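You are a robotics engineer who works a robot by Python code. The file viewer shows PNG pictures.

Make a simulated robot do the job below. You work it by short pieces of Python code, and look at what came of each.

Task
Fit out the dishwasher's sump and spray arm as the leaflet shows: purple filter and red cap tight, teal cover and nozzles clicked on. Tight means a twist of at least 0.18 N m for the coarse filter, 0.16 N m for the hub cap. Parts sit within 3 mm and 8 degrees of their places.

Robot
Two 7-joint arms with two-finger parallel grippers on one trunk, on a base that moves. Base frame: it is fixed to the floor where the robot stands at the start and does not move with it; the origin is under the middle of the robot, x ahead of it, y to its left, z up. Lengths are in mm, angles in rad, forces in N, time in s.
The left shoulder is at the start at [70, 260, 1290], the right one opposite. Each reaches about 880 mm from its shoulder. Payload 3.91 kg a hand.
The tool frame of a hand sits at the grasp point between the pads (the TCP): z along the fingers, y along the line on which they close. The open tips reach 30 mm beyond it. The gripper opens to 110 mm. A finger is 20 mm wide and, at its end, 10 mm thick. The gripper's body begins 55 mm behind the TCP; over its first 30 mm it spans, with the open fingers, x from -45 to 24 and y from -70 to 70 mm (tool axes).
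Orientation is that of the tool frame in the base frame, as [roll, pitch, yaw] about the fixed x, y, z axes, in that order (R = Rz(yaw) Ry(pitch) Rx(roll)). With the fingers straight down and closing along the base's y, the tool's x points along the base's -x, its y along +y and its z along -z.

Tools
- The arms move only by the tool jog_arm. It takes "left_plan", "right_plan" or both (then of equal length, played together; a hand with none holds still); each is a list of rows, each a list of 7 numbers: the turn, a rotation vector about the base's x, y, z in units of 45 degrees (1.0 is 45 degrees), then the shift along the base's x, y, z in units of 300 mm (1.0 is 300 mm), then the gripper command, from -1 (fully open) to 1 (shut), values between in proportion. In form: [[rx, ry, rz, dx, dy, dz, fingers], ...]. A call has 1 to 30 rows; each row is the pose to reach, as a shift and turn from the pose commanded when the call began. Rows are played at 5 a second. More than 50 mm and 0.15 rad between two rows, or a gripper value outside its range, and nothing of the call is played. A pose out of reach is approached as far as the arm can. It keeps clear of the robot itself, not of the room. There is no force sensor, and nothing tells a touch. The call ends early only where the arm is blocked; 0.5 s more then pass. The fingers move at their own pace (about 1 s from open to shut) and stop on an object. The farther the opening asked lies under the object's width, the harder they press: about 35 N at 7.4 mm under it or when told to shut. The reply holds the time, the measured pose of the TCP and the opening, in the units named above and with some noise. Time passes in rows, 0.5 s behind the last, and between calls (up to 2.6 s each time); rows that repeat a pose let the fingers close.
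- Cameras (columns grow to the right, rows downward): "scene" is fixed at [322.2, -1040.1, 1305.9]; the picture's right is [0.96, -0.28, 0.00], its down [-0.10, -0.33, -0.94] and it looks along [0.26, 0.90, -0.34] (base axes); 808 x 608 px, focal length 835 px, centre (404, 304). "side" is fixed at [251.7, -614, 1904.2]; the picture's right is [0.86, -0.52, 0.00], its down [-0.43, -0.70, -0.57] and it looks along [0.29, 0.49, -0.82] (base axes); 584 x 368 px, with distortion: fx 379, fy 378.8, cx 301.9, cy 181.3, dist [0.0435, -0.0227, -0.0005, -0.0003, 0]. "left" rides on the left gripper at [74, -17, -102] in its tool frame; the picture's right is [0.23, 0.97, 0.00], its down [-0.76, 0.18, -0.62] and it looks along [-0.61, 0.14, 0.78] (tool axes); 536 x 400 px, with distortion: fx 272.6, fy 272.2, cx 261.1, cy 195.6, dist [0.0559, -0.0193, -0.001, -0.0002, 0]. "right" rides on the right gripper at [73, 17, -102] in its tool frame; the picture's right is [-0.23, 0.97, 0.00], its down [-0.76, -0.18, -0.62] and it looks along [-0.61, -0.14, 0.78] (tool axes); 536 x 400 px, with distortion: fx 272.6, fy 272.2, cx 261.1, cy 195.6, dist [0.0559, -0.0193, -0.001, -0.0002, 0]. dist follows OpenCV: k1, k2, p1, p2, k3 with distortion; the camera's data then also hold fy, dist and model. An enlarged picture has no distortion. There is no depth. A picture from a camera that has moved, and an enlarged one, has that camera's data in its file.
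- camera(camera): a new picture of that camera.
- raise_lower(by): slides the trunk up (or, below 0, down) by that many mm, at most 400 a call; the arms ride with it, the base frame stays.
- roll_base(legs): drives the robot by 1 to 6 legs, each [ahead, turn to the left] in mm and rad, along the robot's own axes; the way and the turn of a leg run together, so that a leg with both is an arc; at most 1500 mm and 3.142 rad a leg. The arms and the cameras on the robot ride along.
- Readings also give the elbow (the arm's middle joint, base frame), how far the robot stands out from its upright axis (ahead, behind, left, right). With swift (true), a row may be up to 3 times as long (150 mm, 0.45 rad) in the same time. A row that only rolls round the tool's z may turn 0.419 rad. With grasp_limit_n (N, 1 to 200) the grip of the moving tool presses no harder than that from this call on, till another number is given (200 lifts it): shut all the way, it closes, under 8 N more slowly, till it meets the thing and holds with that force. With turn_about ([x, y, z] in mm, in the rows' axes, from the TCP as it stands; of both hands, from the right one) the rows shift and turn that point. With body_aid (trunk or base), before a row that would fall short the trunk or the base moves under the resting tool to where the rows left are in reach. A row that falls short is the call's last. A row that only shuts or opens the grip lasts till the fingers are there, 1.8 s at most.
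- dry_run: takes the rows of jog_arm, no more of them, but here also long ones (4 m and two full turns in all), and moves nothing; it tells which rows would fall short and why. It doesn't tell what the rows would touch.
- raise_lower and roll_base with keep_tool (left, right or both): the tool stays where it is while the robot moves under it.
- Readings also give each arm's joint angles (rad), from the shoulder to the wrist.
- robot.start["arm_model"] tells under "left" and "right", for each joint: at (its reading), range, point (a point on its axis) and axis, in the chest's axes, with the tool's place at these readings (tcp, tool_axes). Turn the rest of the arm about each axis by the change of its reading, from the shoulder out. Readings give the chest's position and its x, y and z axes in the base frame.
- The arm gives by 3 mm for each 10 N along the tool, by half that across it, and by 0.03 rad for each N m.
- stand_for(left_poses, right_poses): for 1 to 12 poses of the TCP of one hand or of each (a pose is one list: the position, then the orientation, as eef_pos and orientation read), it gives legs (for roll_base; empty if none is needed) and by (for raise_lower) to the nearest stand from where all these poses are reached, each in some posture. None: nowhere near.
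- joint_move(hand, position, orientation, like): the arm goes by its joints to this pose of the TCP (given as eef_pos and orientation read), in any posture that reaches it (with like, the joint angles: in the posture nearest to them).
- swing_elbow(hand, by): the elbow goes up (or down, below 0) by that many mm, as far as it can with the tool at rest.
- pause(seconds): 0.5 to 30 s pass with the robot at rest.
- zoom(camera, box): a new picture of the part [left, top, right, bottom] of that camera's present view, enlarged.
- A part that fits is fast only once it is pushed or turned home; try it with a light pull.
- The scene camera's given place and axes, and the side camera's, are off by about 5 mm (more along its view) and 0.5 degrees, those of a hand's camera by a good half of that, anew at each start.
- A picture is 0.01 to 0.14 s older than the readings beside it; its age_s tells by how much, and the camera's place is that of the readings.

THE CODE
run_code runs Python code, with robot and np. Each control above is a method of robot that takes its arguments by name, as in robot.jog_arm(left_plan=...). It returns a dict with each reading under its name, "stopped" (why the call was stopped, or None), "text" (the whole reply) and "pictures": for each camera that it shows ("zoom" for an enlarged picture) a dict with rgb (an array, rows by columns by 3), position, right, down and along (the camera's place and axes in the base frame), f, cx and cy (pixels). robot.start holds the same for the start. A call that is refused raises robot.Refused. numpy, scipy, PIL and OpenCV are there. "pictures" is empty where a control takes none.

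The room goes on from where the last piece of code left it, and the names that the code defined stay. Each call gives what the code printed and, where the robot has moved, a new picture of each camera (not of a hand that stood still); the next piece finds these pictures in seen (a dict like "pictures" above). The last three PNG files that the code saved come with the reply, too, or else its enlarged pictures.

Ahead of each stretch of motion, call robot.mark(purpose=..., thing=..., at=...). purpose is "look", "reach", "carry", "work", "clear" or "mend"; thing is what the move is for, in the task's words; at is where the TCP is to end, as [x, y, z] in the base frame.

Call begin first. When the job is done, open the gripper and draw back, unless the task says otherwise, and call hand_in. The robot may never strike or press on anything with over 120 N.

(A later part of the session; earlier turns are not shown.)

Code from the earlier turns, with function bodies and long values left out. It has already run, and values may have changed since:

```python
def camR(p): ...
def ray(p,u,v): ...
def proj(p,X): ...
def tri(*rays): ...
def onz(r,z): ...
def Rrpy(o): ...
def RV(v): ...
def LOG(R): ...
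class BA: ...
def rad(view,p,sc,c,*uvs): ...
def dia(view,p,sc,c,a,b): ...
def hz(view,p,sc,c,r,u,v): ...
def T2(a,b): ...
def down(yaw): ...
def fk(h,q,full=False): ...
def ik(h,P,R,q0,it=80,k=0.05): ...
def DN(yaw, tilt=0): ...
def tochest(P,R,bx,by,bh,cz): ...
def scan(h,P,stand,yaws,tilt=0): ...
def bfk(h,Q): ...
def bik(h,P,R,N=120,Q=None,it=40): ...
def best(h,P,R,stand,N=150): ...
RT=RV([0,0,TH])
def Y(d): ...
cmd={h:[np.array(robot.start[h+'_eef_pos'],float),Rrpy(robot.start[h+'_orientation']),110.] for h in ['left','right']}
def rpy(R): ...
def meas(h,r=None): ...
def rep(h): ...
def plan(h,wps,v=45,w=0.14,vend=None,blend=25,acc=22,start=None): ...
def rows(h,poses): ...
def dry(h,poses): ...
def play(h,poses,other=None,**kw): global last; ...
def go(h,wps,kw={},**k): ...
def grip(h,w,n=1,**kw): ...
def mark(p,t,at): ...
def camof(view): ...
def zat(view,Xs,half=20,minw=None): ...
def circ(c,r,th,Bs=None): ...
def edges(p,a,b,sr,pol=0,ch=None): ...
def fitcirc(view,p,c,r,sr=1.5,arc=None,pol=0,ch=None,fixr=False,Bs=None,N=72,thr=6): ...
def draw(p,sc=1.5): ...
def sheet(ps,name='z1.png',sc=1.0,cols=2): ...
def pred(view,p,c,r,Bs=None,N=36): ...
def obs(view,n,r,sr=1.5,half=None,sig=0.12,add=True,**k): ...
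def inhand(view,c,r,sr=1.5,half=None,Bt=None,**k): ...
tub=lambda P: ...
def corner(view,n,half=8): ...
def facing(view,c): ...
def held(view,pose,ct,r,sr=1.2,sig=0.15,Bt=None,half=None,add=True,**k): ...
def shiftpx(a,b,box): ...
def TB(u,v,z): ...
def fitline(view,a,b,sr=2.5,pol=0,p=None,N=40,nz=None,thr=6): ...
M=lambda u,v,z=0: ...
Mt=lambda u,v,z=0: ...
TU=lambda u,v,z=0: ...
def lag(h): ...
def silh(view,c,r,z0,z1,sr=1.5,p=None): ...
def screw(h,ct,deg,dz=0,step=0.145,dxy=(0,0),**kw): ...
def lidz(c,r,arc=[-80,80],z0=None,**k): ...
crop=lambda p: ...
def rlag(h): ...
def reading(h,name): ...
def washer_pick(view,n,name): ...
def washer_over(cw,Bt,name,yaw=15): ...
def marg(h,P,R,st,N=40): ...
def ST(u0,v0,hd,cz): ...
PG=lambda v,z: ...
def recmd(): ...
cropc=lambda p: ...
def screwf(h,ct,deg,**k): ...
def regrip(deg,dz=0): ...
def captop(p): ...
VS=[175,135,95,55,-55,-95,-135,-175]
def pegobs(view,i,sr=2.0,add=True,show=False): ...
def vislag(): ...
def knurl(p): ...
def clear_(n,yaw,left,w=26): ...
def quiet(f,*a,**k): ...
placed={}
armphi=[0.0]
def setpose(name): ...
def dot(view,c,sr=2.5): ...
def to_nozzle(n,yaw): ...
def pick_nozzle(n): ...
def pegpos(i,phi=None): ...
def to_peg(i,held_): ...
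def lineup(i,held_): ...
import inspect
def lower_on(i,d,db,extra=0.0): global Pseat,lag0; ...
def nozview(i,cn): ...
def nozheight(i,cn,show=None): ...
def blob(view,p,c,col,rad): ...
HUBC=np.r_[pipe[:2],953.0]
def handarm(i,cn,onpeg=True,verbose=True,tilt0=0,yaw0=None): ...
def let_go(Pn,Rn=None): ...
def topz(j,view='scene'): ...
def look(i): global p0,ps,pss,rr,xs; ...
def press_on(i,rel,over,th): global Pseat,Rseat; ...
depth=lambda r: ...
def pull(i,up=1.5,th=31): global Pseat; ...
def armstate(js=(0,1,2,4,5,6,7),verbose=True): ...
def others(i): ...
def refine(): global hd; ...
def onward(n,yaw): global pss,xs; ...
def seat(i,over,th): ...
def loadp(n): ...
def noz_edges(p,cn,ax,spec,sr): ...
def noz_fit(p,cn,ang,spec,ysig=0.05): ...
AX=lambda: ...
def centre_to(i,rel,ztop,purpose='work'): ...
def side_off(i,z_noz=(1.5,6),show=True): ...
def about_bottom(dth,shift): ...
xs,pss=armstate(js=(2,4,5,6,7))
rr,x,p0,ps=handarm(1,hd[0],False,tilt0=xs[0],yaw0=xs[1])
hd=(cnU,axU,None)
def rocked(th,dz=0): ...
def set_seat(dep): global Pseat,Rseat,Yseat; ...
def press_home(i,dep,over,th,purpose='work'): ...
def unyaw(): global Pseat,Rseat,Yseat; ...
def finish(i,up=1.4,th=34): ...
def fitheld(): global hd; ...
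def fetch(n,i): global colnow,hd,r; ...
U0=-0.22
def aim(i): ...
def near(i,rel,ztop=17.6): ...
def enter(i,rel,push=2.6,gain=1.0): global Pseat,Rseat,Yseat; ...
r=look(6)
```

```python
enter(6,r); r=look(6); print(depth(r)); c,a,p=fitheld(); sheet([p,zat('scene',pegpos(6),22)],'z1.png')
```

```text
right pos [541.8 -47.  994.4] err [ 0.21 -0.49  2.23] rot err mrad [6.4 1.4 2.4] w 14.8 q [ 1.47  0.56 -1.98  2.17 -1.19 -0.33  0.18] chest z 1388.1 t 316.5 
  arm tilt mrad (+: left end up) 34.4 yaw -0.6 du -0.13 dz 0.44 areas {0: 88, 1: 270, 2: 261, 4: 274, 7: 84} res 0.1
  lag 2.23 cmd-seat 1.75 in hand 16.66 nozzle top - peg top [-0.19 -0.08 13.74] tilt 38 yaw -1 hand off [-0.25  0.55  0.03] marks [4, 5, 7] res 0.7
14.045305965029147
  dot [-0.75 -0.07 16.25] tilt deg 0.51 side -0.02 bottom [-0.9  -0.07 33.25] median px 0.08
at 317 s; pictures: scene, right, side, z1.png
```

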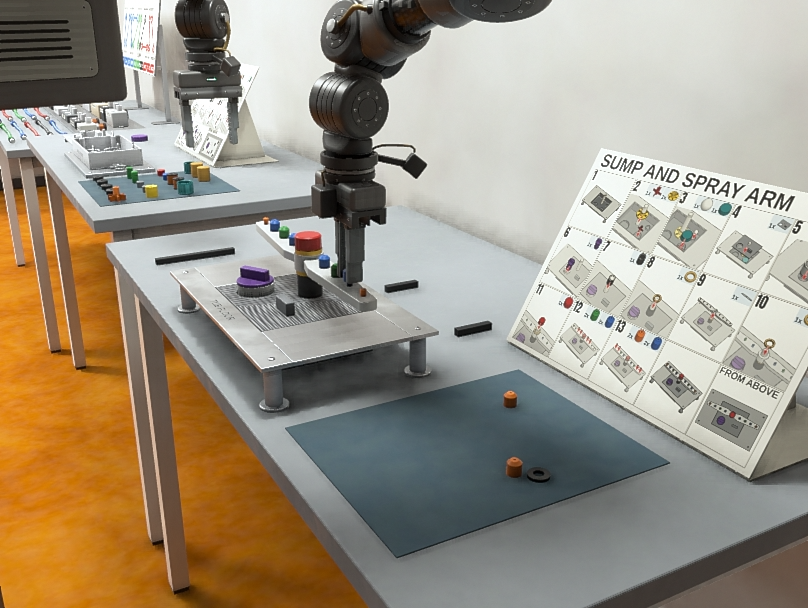

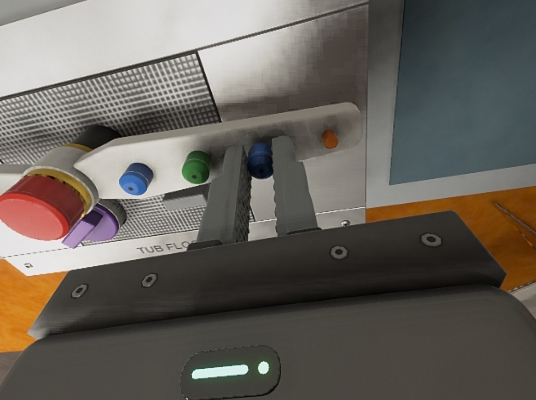

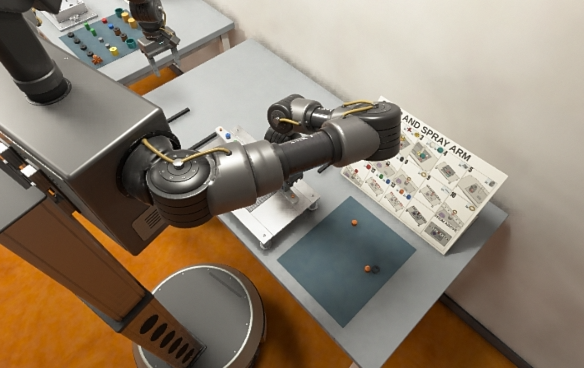

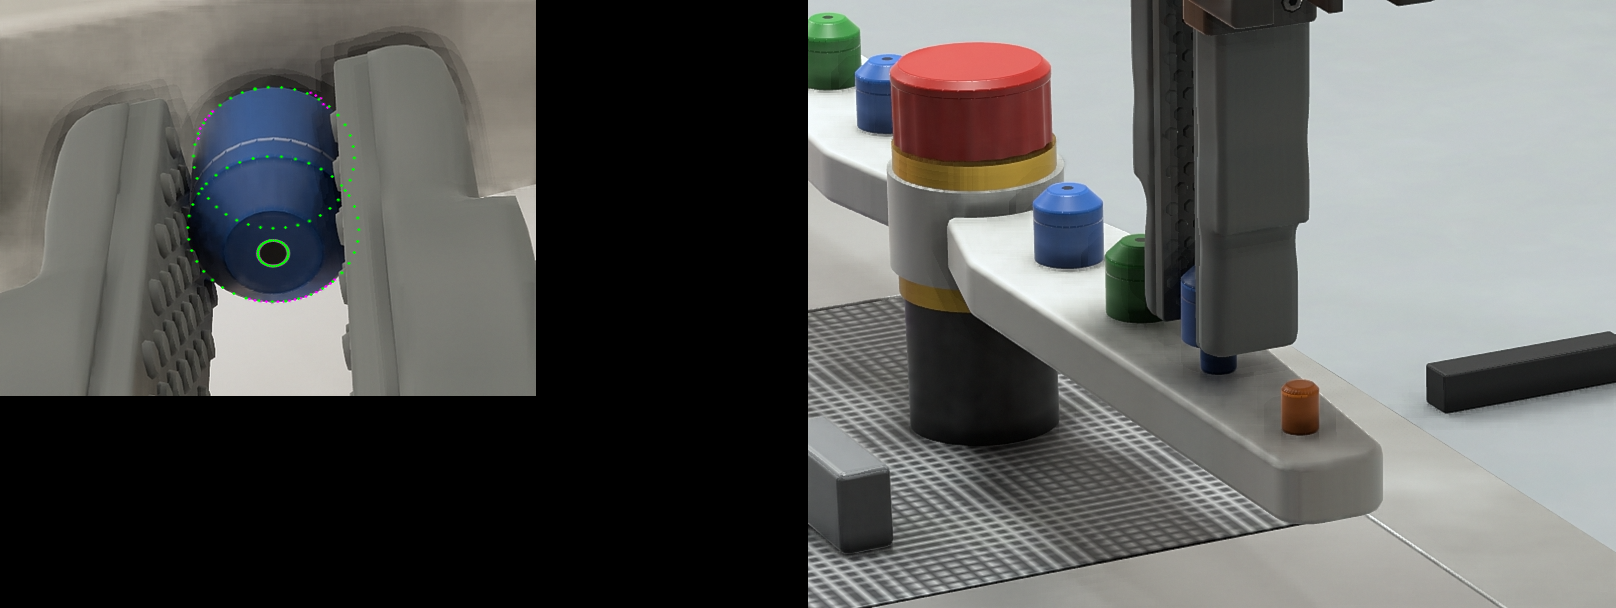

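```python
def home(i,over,th):
    press_home(i,depth(r),over,th); look(i); print('depth',round(depth(rr),2))
    if not(6.4<depth(rr)<7.4 and abs(rr[0])<0.9): sheet([p0]+ps,'z1.png',0.7,3); return False
    return True
if home(6,2.7,42) and finish(6): onward('o1',180)
```

```text
right pos [541.  -44.9 986.4] err [-0.56  1.49  5.11] rot err mrad [-2.5 -2.6  0.4] w 14.8 q [ 1.45  0.55 -1.98  2.15 -1.18 -0.35  0.16] chest z 1388.1 t 317.8 
  arm tilt mrad (+: left end up) 43.8 yaw -0.4 du -0.20 dz 0.52 areas {0: 88, 1: 271, 2: 261, 4: 275, 7: 86} res 0.13
  lag 5.11 cmd-seat -8.44 in hand 16.66 nozzle top - peg top [-0.17  0.12  6.57] tilt 48 yaw -2 hand off [-0.23 -0.24  0.53] marks [4, 5, 7] res 0.5
depth 6.84
right pos [541.7 -43.3 996.7] err [0.66 0.46 0.97] rot err mrad [ 0.  -1.1  0.4] w 14.8 q [ 1.49  0.48 -1.99  2.15 -1.26 -0.3   0.26] chest z 1388.0 t 319.5 
  arm tilt mrad (+: left end up) -32.7 yaw 1.4 du -0.10 dz 0.50 areas {0: 79, 1: 260, 2: 253, 4: 270, 7: 85} res 0.23
  lag 0.97 cmd-seat 6.00 in hand 16.66 nozzle top - peg top [-0.22  0.06  6.52] tilt -32 yaw 1 hand off [-0.48  0.47 -0.36] marks [4, 5, 7] res 0.5
depth pressed 6.84 pulled 6.86
right pos [541.5 -45.1 992. ] err [0.36 0.04 2.27] rot err mrad [ 0.9 -5.   0.4] w 23.8 q [ 1.47  0.52 -1.98  2.15 -1.23 -0.33  0.22] chest z 1388.1 t 320.9 
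dry 10 every row is in reach
right pos [ 697.1 -209.4  903.4] err [-0.92 -0.18  0.7 ] rot err mrad [-1.9 -3.5 -0.6] w 25.9 q [ 1.38  0.88 -2.1   1.59 -0.89 -0.14 -0.68] chest z 1385.2 t 323.3 
  arm tilt mrad (+: left end up) 0.5 yaw -0.2 du -0.05 dz -0.11 areas {0: 86, 1: 265, 2: 259, 4: 271, 5: 261, 6: 273, 7: 82} res 0.11
[(np.float64(975.46), np.float64(0.05), 1.0, np.float64(1.29)), (np.float64(975.32), np.float64(0.1), 1.0, np.float64(1.33)), (np.float64(975.33), np.float64(0.2), 0.96, np.float64(1.39)), (np.float64(975.35), np.float64(0.17), 1.0, np.float64(1.34)), (np.float64(975.15), np.float64(0.35), 0.99, np.float64(1.44)), (np.float64(975.43), np.float64(0.07), 1.0, np.float64(1.32))]
[0.79 0.58 0.  ]
at 323 s; pictures: scene, right, side, z1.png
```

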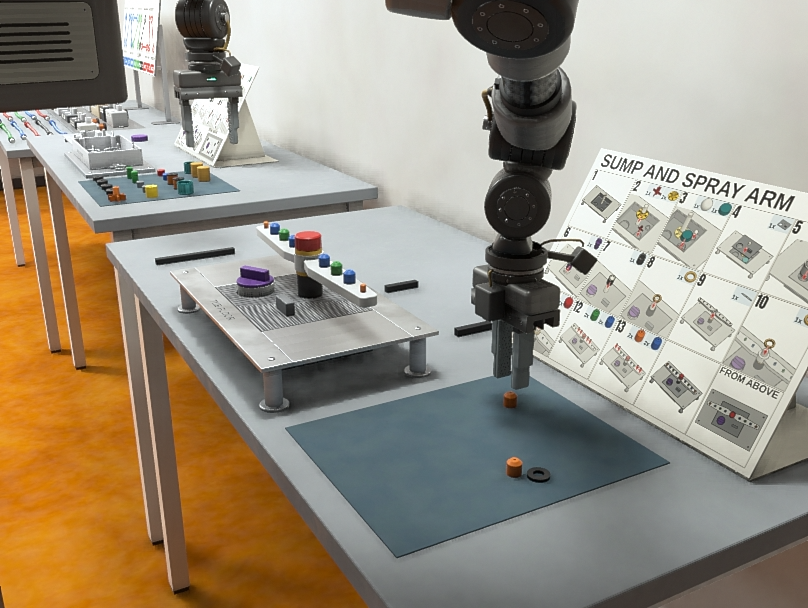

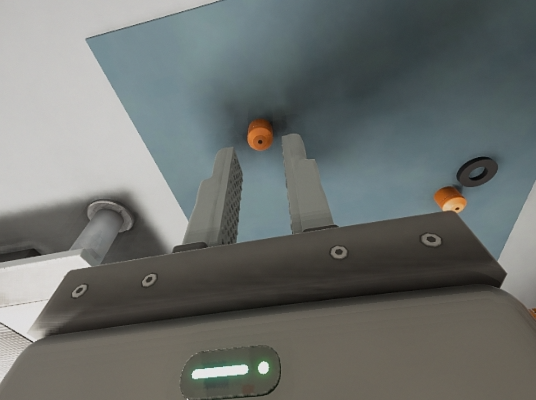

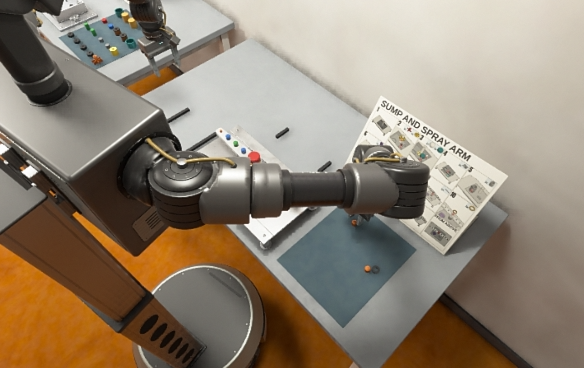

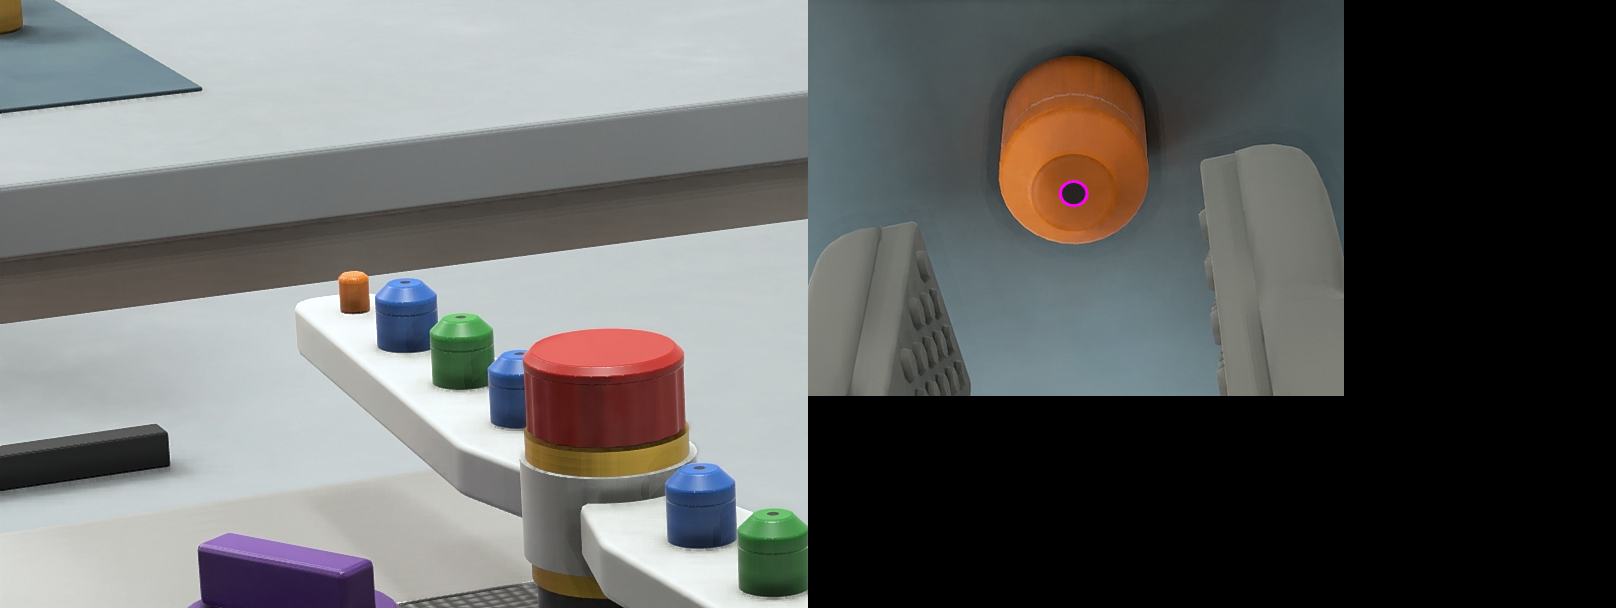

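```python
print([j['range'] for j in robot.start['arm_model']['right']['joints']] if 'joints' in robot.start['arm_model']['right'] else robot.start['arm_model']['right'].keys())
Ru=DN(Y(180)); T0=pegpos(0)+[0,0,23]; Rm=RT@RV([-0.05,0,0])@RT.T
pl=plan('right',[(TB(550,-280,1036),Ru),([T0[0],T0[1],1040],),(T0,),(HUBC+Rm@(T0-HUBC)-[0,0,4],Rm@Ru)],v=45)
print(len(pl),dry('right',pl))
```

```text
dict_keys(['at', 'range', 'point', 'axis', 'slides', 'tcp', 'tool_axes'])
dry 17 every row is in reach
17 True
at 323 s; pictures: scene, side
```

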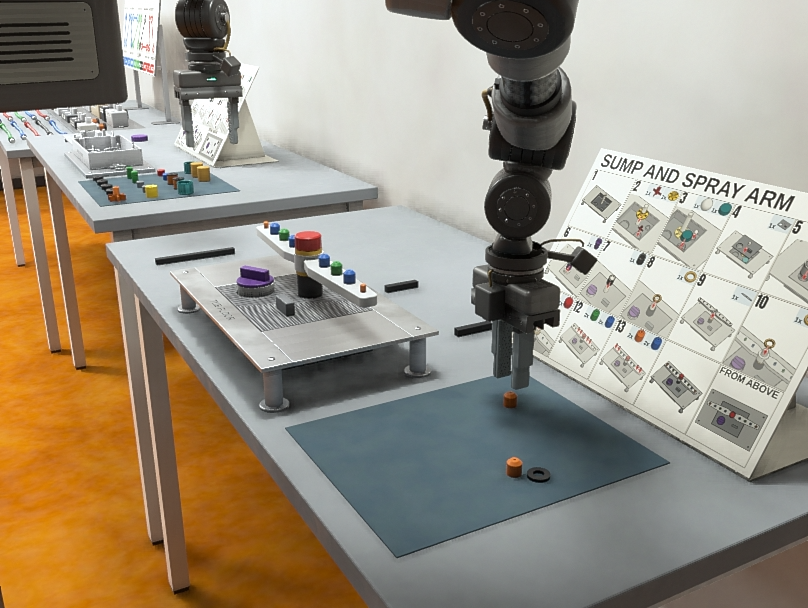

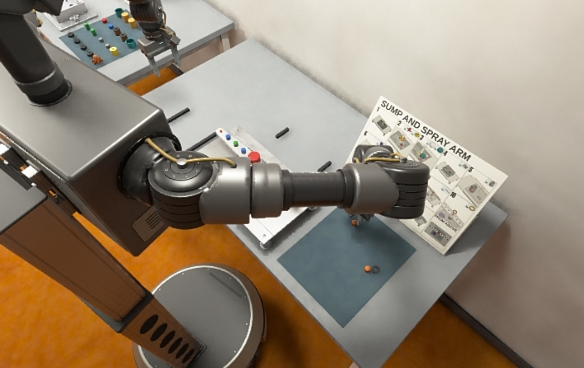

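```python
print(robot.start['arm_model']['right']['range'])
fetch('o1',0)
```

```text
[[-1.15192, 2.96706], [-0.40143, 2.56563], [-2.56563, 2.56563], [0.03491, 2.51327], [-1.46608, 1.46608], [-2.00713, 2.00713], [-3.00197, 3.00197]]
o1 seen off [0.79 0.58 0.  ]
right pos [ 698.9 -209.9  872.7] err [-0.3  -1.37  0.09] rot err mrad [ 1.8 -0.6  1.4] w 24.9 q [ 1.31  0.84 -2.1   1.51 -0.83 -0.13 -0.72] chest z 1385.2 t 324.8 
right pos [ 699.  -209.8  872.5] err [-0.2  -1.27 -0.11] rot err mrad [ 1.8 -0.6  1.4] w 14.6 q [ 1.31  0.84 -2.1   1.5  -0.83 -0.13 -0.72] chest z 1385.2 t 325.6 
in hand [-1.52 -0.06 15.12]
  dot [-1.56 -0.09 15.12] -> [-1.49 -0.08 15.02]
dry 22 every row is in reach
right pos [ 475.9  257.7 1004.3] err [ 1.2  -0.64  0.88] rot err mrad [ 1.8 -0.6  1.4] w 14.6 q [ 1.54 -0.31 -1.98  1.33 -1.17  0.06  0.28] chest z 1383.7 t 330.0 
  arm tilt mrad (+: left end up) 0.2 yaw 0.1 du -0.11 dz -0.29 areas {1: 262, 2: 250, 4: 269, 5: 250, 6: 271, 7: 83} res 0.43
  lag 0.88 cmd-seat 13.69 in hand 15.02 nozzle top - peg top [-0.13 -0.06 21.08] tilt 0 yaw -2 hand off [-0.33  0.46  0.36] marks [1, 2, 3] res 0.4
marks [1, 2, 3] res 0.3 arm mrad -2.1 in hand [-1.48 -0.05 15.02] nozzle-peg (tub axes) [-0.14 -0.07  4.01] by peg foot None
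  dot [-1.66 -0.11 15.28] tilt deg 0.56 side -0.03 bottom [-1.82 -0.1  32.28] median px 0.08
at 330 s; pictures: scene, right, side, z1.png
```

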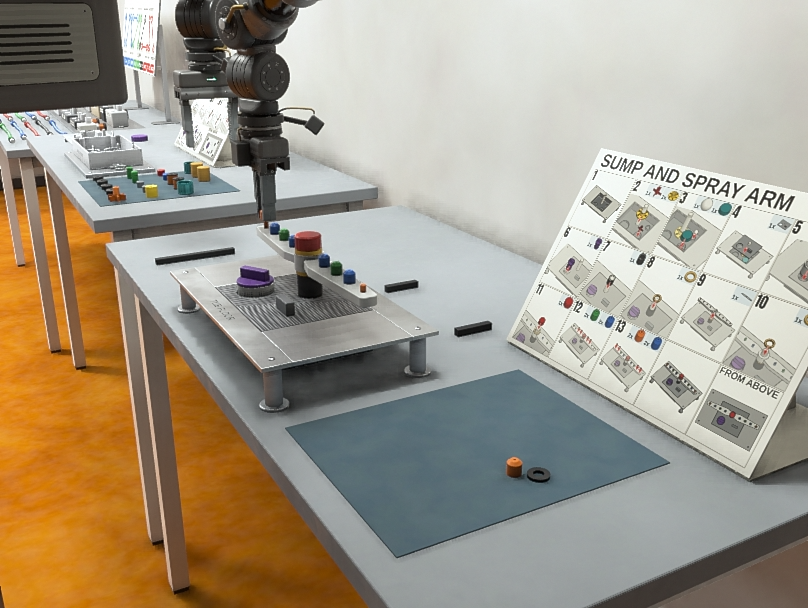

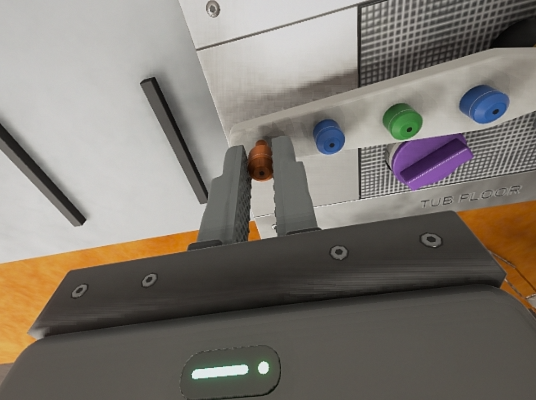

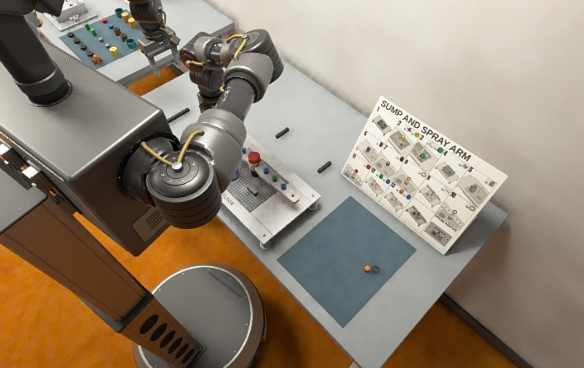

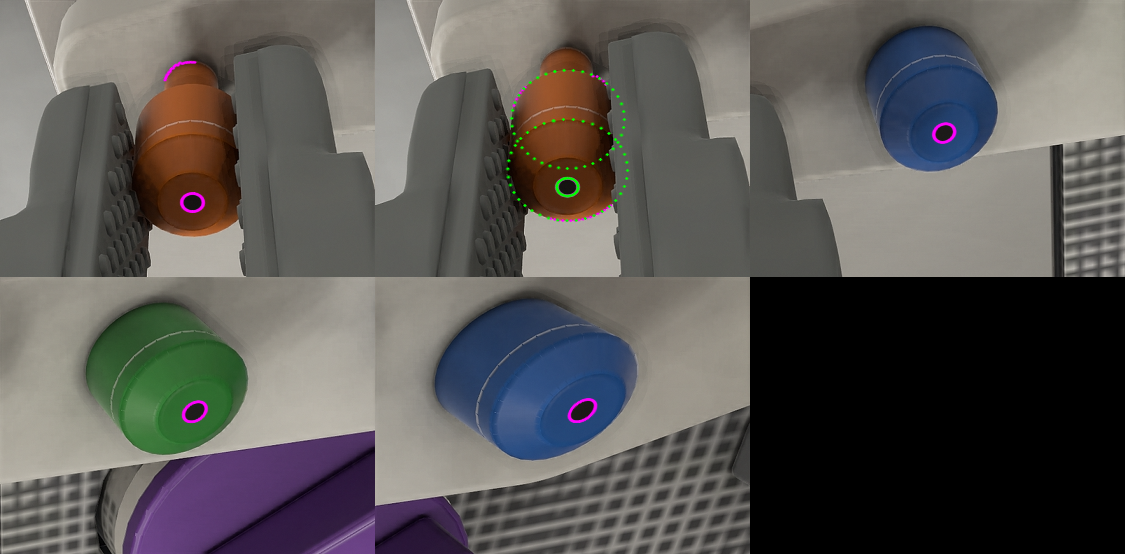

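```python
enter(0,r,push=2.5); r=look(0); print(depth(r)); c,a,p=fitheld(); sheet([p,zat('scene',pegpos(0),22)],'z1.png')
```

```text
right pos [475.  260.  994.7] err [0.7  0.28 5.12] rot err mrad [ 2.4  0.5 -1.6] w 14.6 q [ 1.52 -0.35 -2.01  1.26 -1.18  0.08  0.25] chest z 1383.8 t 332.1 
  arm tilt mrad (+: left end up) -39.7 yaw 28.1 du -0.20 dz 0.47 areas {1: 268, 2: 253, 4: 260, 5: 253, 6: 268, 7: 81} res 0.32
  lag 5.12 cmd-seat 0.53 in hand 15.03 nozzle top - peg top [ 4.89 -0.01 16.7 ] tilt -40 yaw 26 hand off [0.02 0.25 0.21] marks [1, 2, 3] res 0.4
8.869572727178841
  dot [-1.62 -0.1  15.23] tilt deg 0.53 side -0.05 bottom [-1.78 -0.09 32.23] median px 0.07
at 332 s; pictures: scene, right, side, z1.png
```

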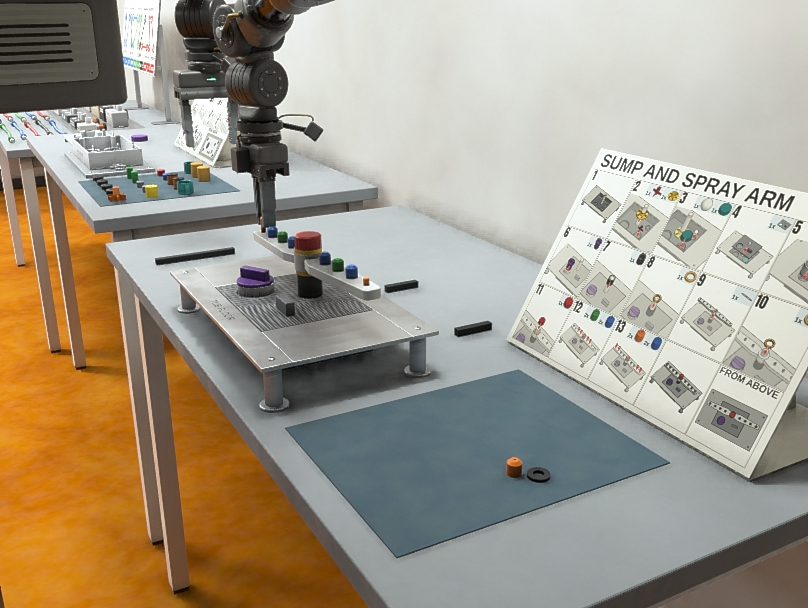

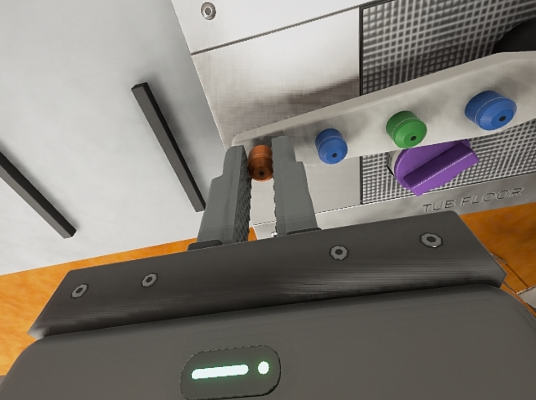

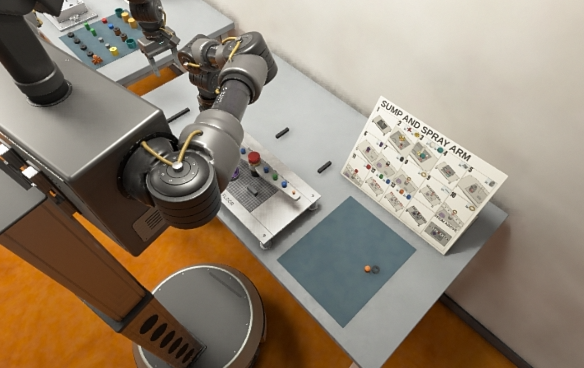

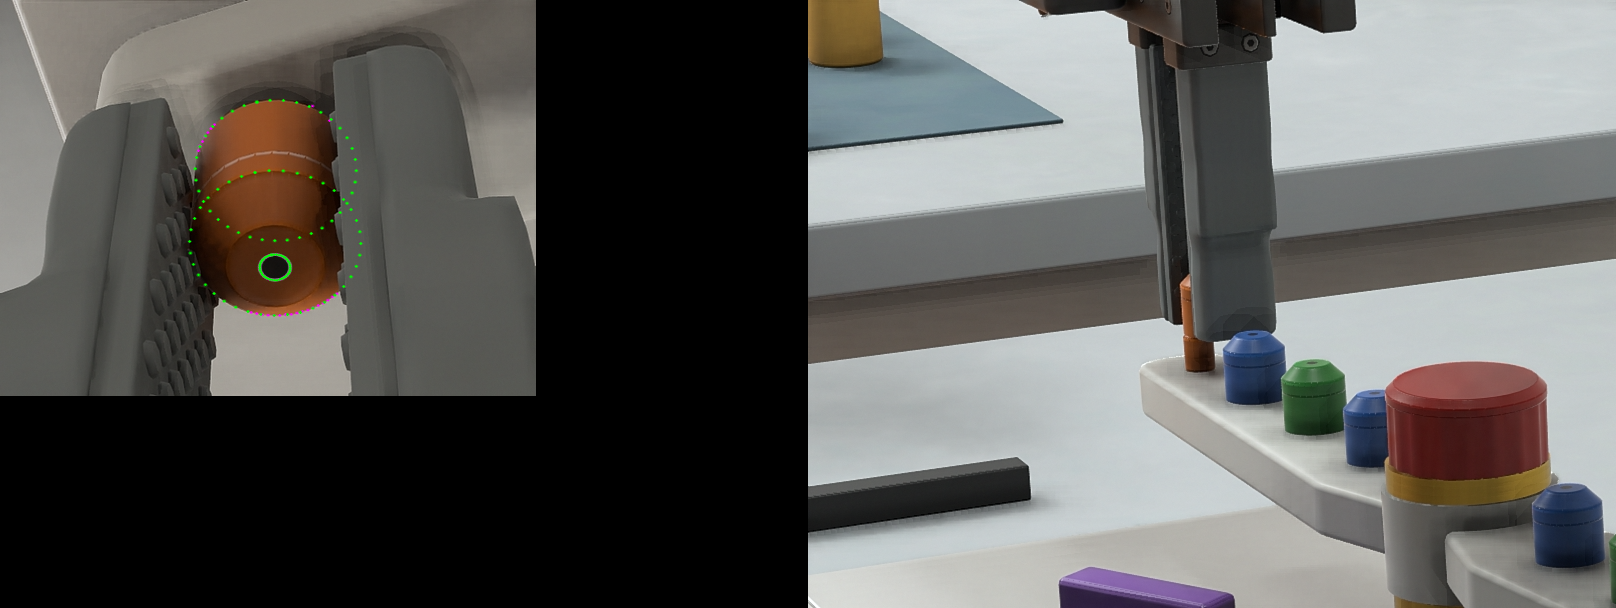

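```python
Pa,Ra=rocked(-30,10.5); Pb=Pseat+[0,0,12.3]+RT@[-175*0.026,0,0]
mark('mend','nozzle',Pb); go('right',[(Pa,Ra,None,3),(Pb+[0,0,0.8]+RT@[1.5,0,0],Rseat,None,4),(Pb,None,None,2)],blend=1,vend=1.2)
r=look(0); armphi[0]=xs[1]/1000; d,db,pT,cn2=lineup(0,hd); p=side_off(0,(3,8)); sheet([pT,p],'z1.png')
```

```text
right pos [ 470.1  257.2 1003.4] err [-0.05 -0.23  2.05] rot err mrad [-5.7 -0.2  1.4] w 14.6 q [ 1.53 -0.32 -1.98  1.33 -1.18  0.06  0.28] chest z 1383.7 t 333.6 
  arm tilt mrad (+: left end up) -0.2 yaw 32.8 du 0.01 dz -0.34 areas {1: 266, 2: 257, 4: 268, 5: 258, 6: 271, 7: 81} res 0.15
  lag 2.05 cmd-seat 12.30 in hand 15.02 nozzle top - peg top [ 0.65  1.12 18.77] tilt 1 yaw 31 hand off [-0.06  0.98 -0.22] marks [1, 2] res 0.2
marks [1, 2, 3] res 0.3 arm mrad 32.1 in hand [-1.49 -0.07 15.02] nozzle-peg (tub axes) [0.77 1.09 1.96] by peg foot None
[0.44 0.45 0.45 0.46 0.46 0.46 0.46 0.45 0.44 0.43] [53. 55. 58. 62. 63. 67. 77. 90. 88. 82.]
[0.17 0.18 0.19 0.21 0.21 0.22 0.23 0.24 0.21 0.21] [ 79.  81.  82.  87.  92.  98. 103. 102.  96. 100.]
[0.37 0.36 0.32 0.31 0.33 0.35 0.38 0.36 0.37 0.34] [30. 31. 38. 70. 85. 85. 88. 75. 73. 77.]
peg 0.3336271228617265 grow -0.11976057166950299 nozzle 0.35568469928871727 dir [ 0.95 -0.32  0.  ]
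at 334 s; pictures: scene, right, side, z1.png
```

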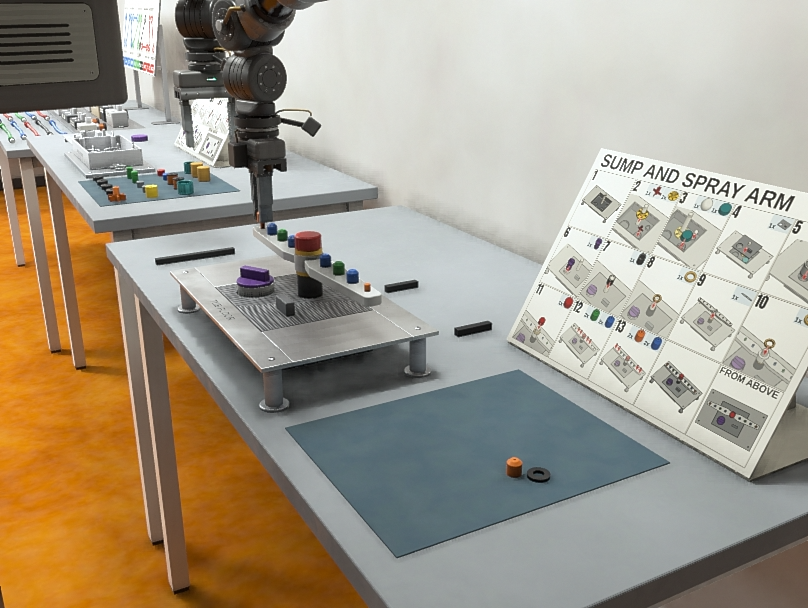

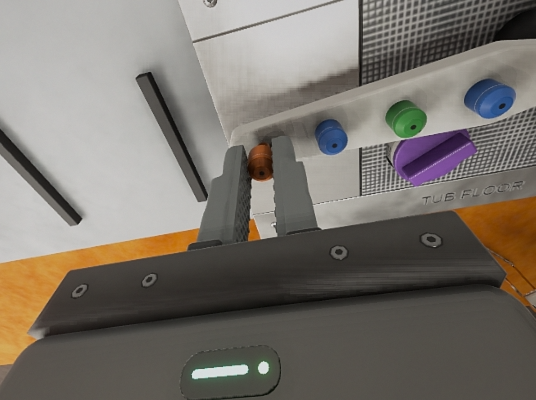

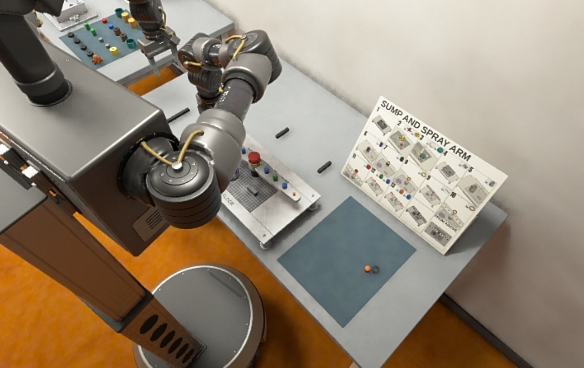

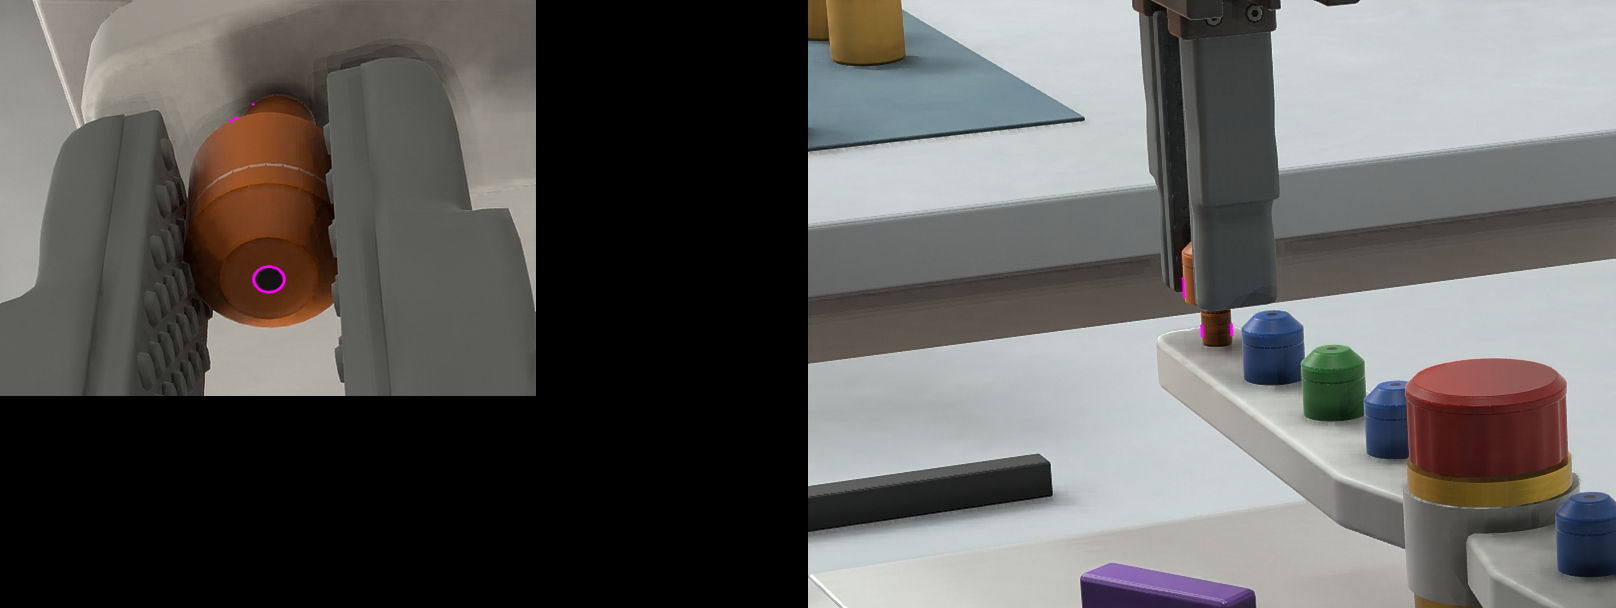

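```python
U0=0.0
def near(i,rel,ztop=17.6,purpose='work'):
    P0=cmd['right'][0].copy(); P=P0-AX()@(rel-np.r_[aim(i),ztop]); mark(purpose,'nozzle',P)
    return go('right',[(np.r_[P[:2],P0[2]-(P0[2]-P[2])/2],None,None,2.5),(P,None,None,2.5)],blend=0.7,vend=1.2)
near(0,np.array([0.68,1.1,18.85]),17.5,'mend'); r=look(0); r=look(0); p=side_off(0,(2.5,7)); sheet([p0,p],'z1.png')
```

```text
right pos [ 469.   257.  1001.5] err [-0.75  0.77  1.5 ] rot err mrad [-6.1  1.7  1.4] w 14.6 q [ 1.53 -0.32 -1.98  1.33 -1.18  0.06  0.29] chest z 1383.7 t 334.0 
  arm tilt mrad (+: left end up) -0.2 yaw 32.9 du -0.00 dz -0.34 areas {1: 265, 2: 257, 4: 266, 5: 258, 6: 271, 7: 81} res 0.22
  lag 1.50 cmd-seat 10.95 in hand 15.02 nozzle top - peg top [ 0.25  0.44 17.81] tilt 0 yaw 32 hand off [0.21 0.78 0.22] marks [1, 2, 3] res 0.4
  arm tilt mrad (+: left end up) -0.1 yaw 32.9 du 0.00 dz -0.34 areas {1: 265, 2: 257, 4: 266, 5: 254, 6: 270, 7: 81} res 0.34
  lag 1.50 cmd-seat 10.95 in hand 15.02 nozzle top - peg top [ 0.25  0.44 17.8 ] tilt 0 yaw 32 hand off [0.21 0.78 0.23] marks [1, 2, 3] res 0.4
[0.47 0.47 0.47 0.48 0.48 0.48 0.47 0.45 0.45 0.45] [55. 60. 65. 65. 69. 75. 80. 90. 92. 86.]
[0.18 0.19 0.2  0.21 0.22 0.24 0.25 0.24 0.23 0.23] [ 72.  74.  80.  83.  88.  98. 107. 102. 100. 104.]
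[0.2  0.22 0.2  0.18 0.14 0.12 0.13 0.14 0.16 0.18] [43. 47. 67. 72. 77. 78. 80. 85. 85. 90.]
peg 0.34681546137657077 grow -0.12208339582145772 nozzle 0.16980665273239265 dir [ 0.95 -0.32  0.  ]
at 334 s; pictures: scene, side, z1.png
```

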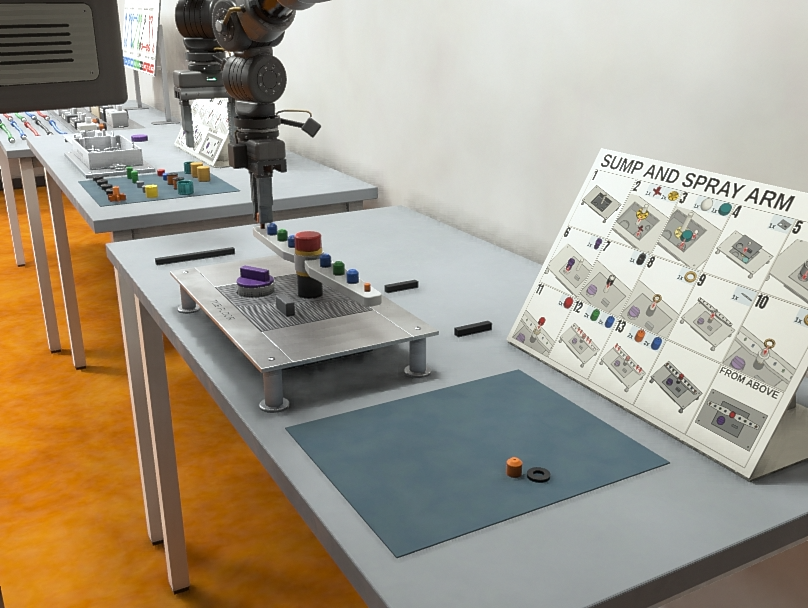

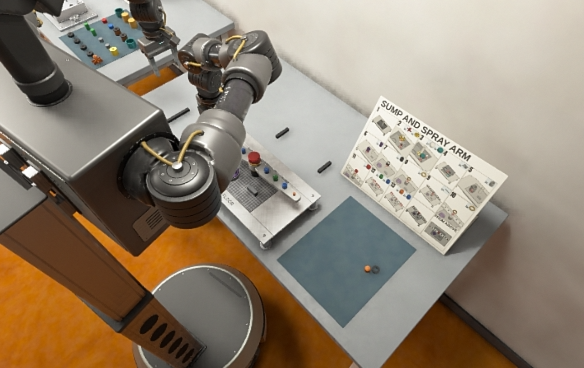

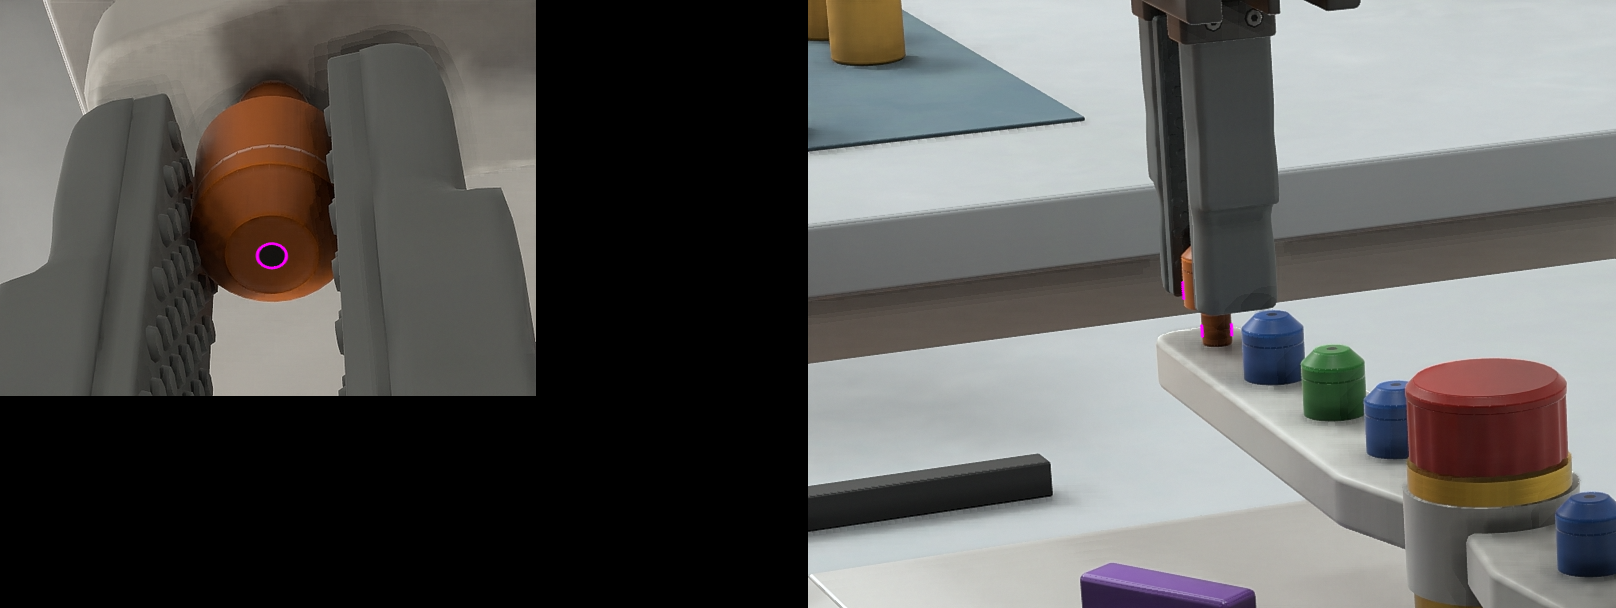

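```python
near(0,np.array([0.2,0.42,17.8]),14.8,'mend'); r=look(0); p=side_off(0,(2.5,7)); sheet([p0,p],'z1.png')
```

```text
right pos [469.4 256.9 999.2] err [-0.25  1.09  2.2 ] rot err mrad [ 1.8 -0.6  0.4] w 14.6 q [ 1.52 -0.31 -1.98  1.34 -1.17  0.04  0.29] chest z 1383.7 t 334.6 
  arm tilt mrad (+: left end up) -9.9 yaw 33.7 du -0.17 dz -0.11 areas {1: 268, 2: 255, 4: 267, 5: 260, 6: 269, 7: 82} res 0.11
  lag 2.20 cmd-seat 7.95 in hand 15.02 nozzle top - peg top [ 0.32 -0.02 16.82] tilt -10 yaw 33 hand off [0.05 0.79 0.11] marks [1, 2, 3] res 0.5
[0.45 0.43 0.44 0.45 0.44 0.43 0.38 0.39 0.41 0.41] [52. 58. 60. 62. 67. 71. 79. 89. 91. 90.]
[0.14 0.15 0.16 0.17 0.18 0.19 0.2  0.2  0.19 0.19] [ 70.  77.  82.  88. 101. 110. 110. 103. 103. 104.]
[0.17 0.2  0.21 0.23 0.22 0.21 0.18 0.18 0.17 0.18] [85. 90. 90. 92. 78. 79. 80. 83. 83. 88.]
peg 0.30885440813946585 grow -0.12263716611230005 nozzle 0.18904700901526628 dir [ 0.95 -0.32  0.  ]
at 335 s; pictures: scene, side, z1.png
```

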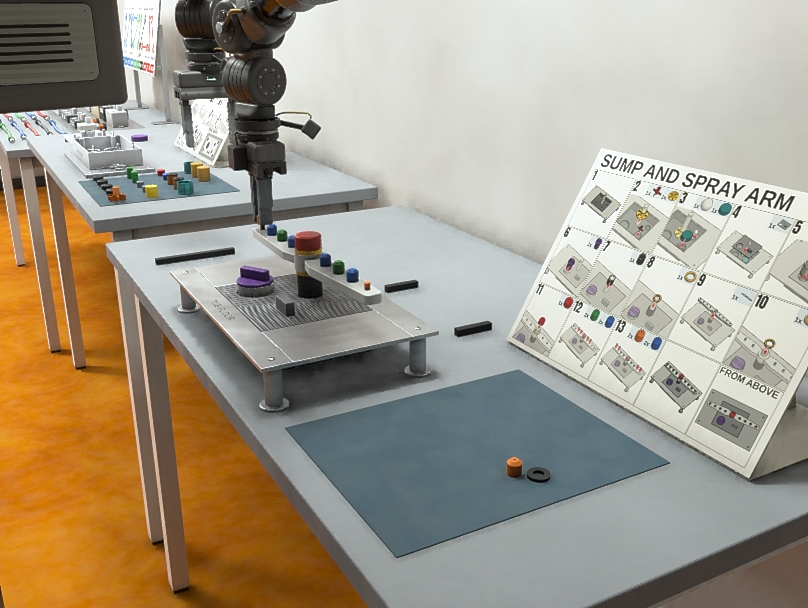

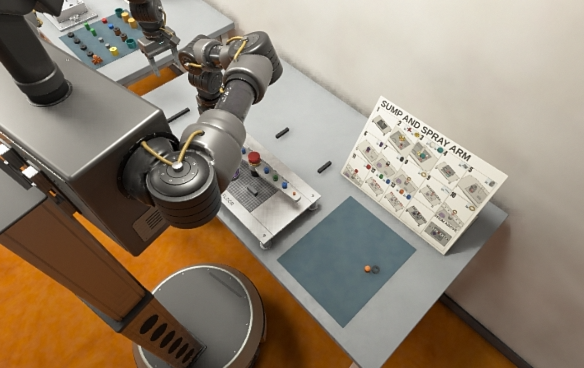

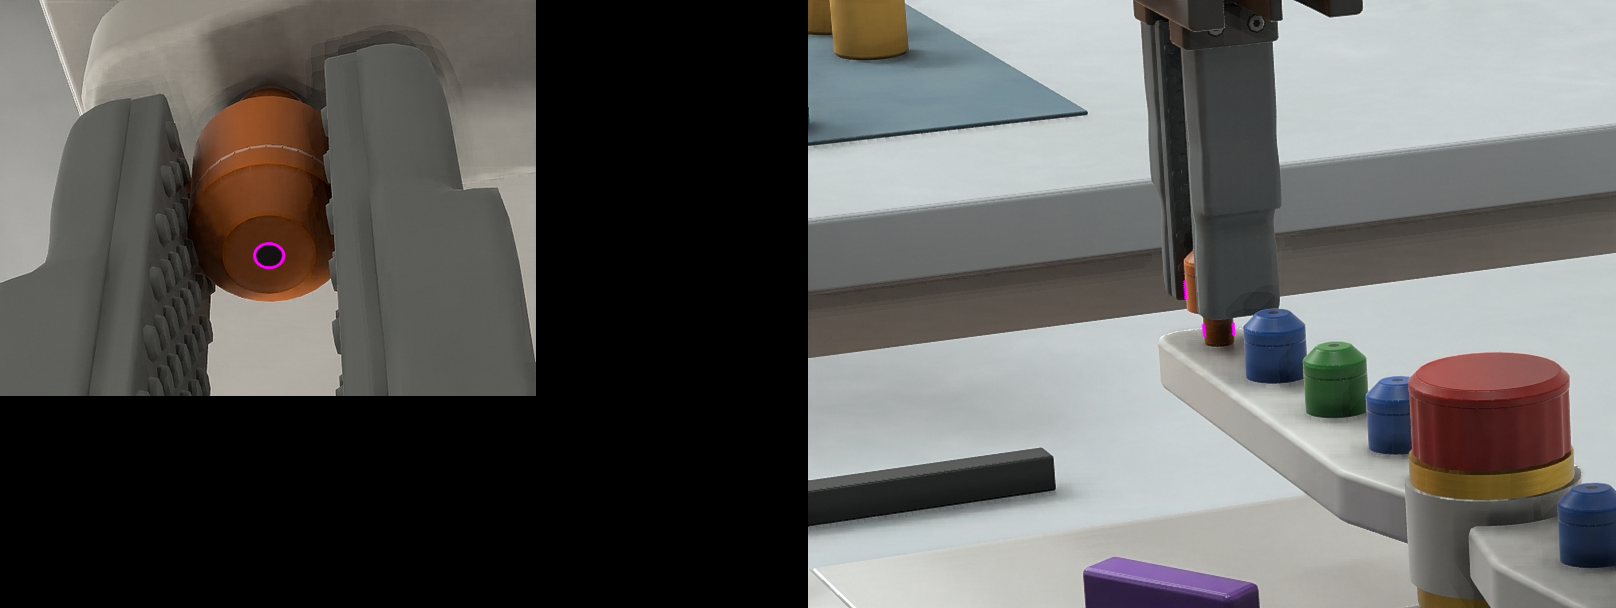

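```python
P=cmd['right'][0]+AX()@[-0.1,0.25,-4.3]; mark('mend','nozzle',P); go('right',[(P,None,None,1.5)],vend=1.0)
r=look(0); p=side_off(0,(2.5,7)); sheet([p0,p],'z1.png')
```

```text
right pos [469.9 257.2 995.5] err [0.41 1.17 2.8 ] rot err mrad [ 5.9 -0.7  1.4] w 14.6 q [ 1.51 -0.31 -1.99  1.33 -1.16  0.04  0.28] chest z 1383.7 t 335.5 
  arm tilt mrad (+: left end up) -33.2 yaw 32.0 du -0.33 dz 0.35 areas {1: 267, 2: 252, 4: 265, 5: 253, 6: 268, 7: 82} res 0.33
  lag 2.80 cmd-seat 3.65 in hand 15.02 nozzle top - peg top [ 0.34 -0.58 16.43] tilt -32 yaw 31 hand off [ 0.02  0.63 -0.2 ] marks [1, 2, 3] res 0.4
[0.55 0.55 0.53 0.52 0.5  0.48 0.48 0.49 0.5  0.51] [ 68.  69.  70.  75.  82. 103. 108. 103. 105. 103.]
[0.29 0.26 0.24 0.24 0.25 0.22 0.23 0.24 0.26 0.27] [ 74.  77.  85.  96. 112. 132. 122. 116. 121. 122.]
[0.34 0.35 0.3  0.29 0.3  0.33 0.34 0.37 0.35 0.35] [74. 73. 80. 84. 86. 88. 88. 89. 74. 72.]
peg 0.3757284118371881 grow -0.12978637356411615 nozzle 0.3416959990937647 dir [ 0.95 -0.32  0.  ]
at 336 s; pictures: scene, right, side, z1.png
```

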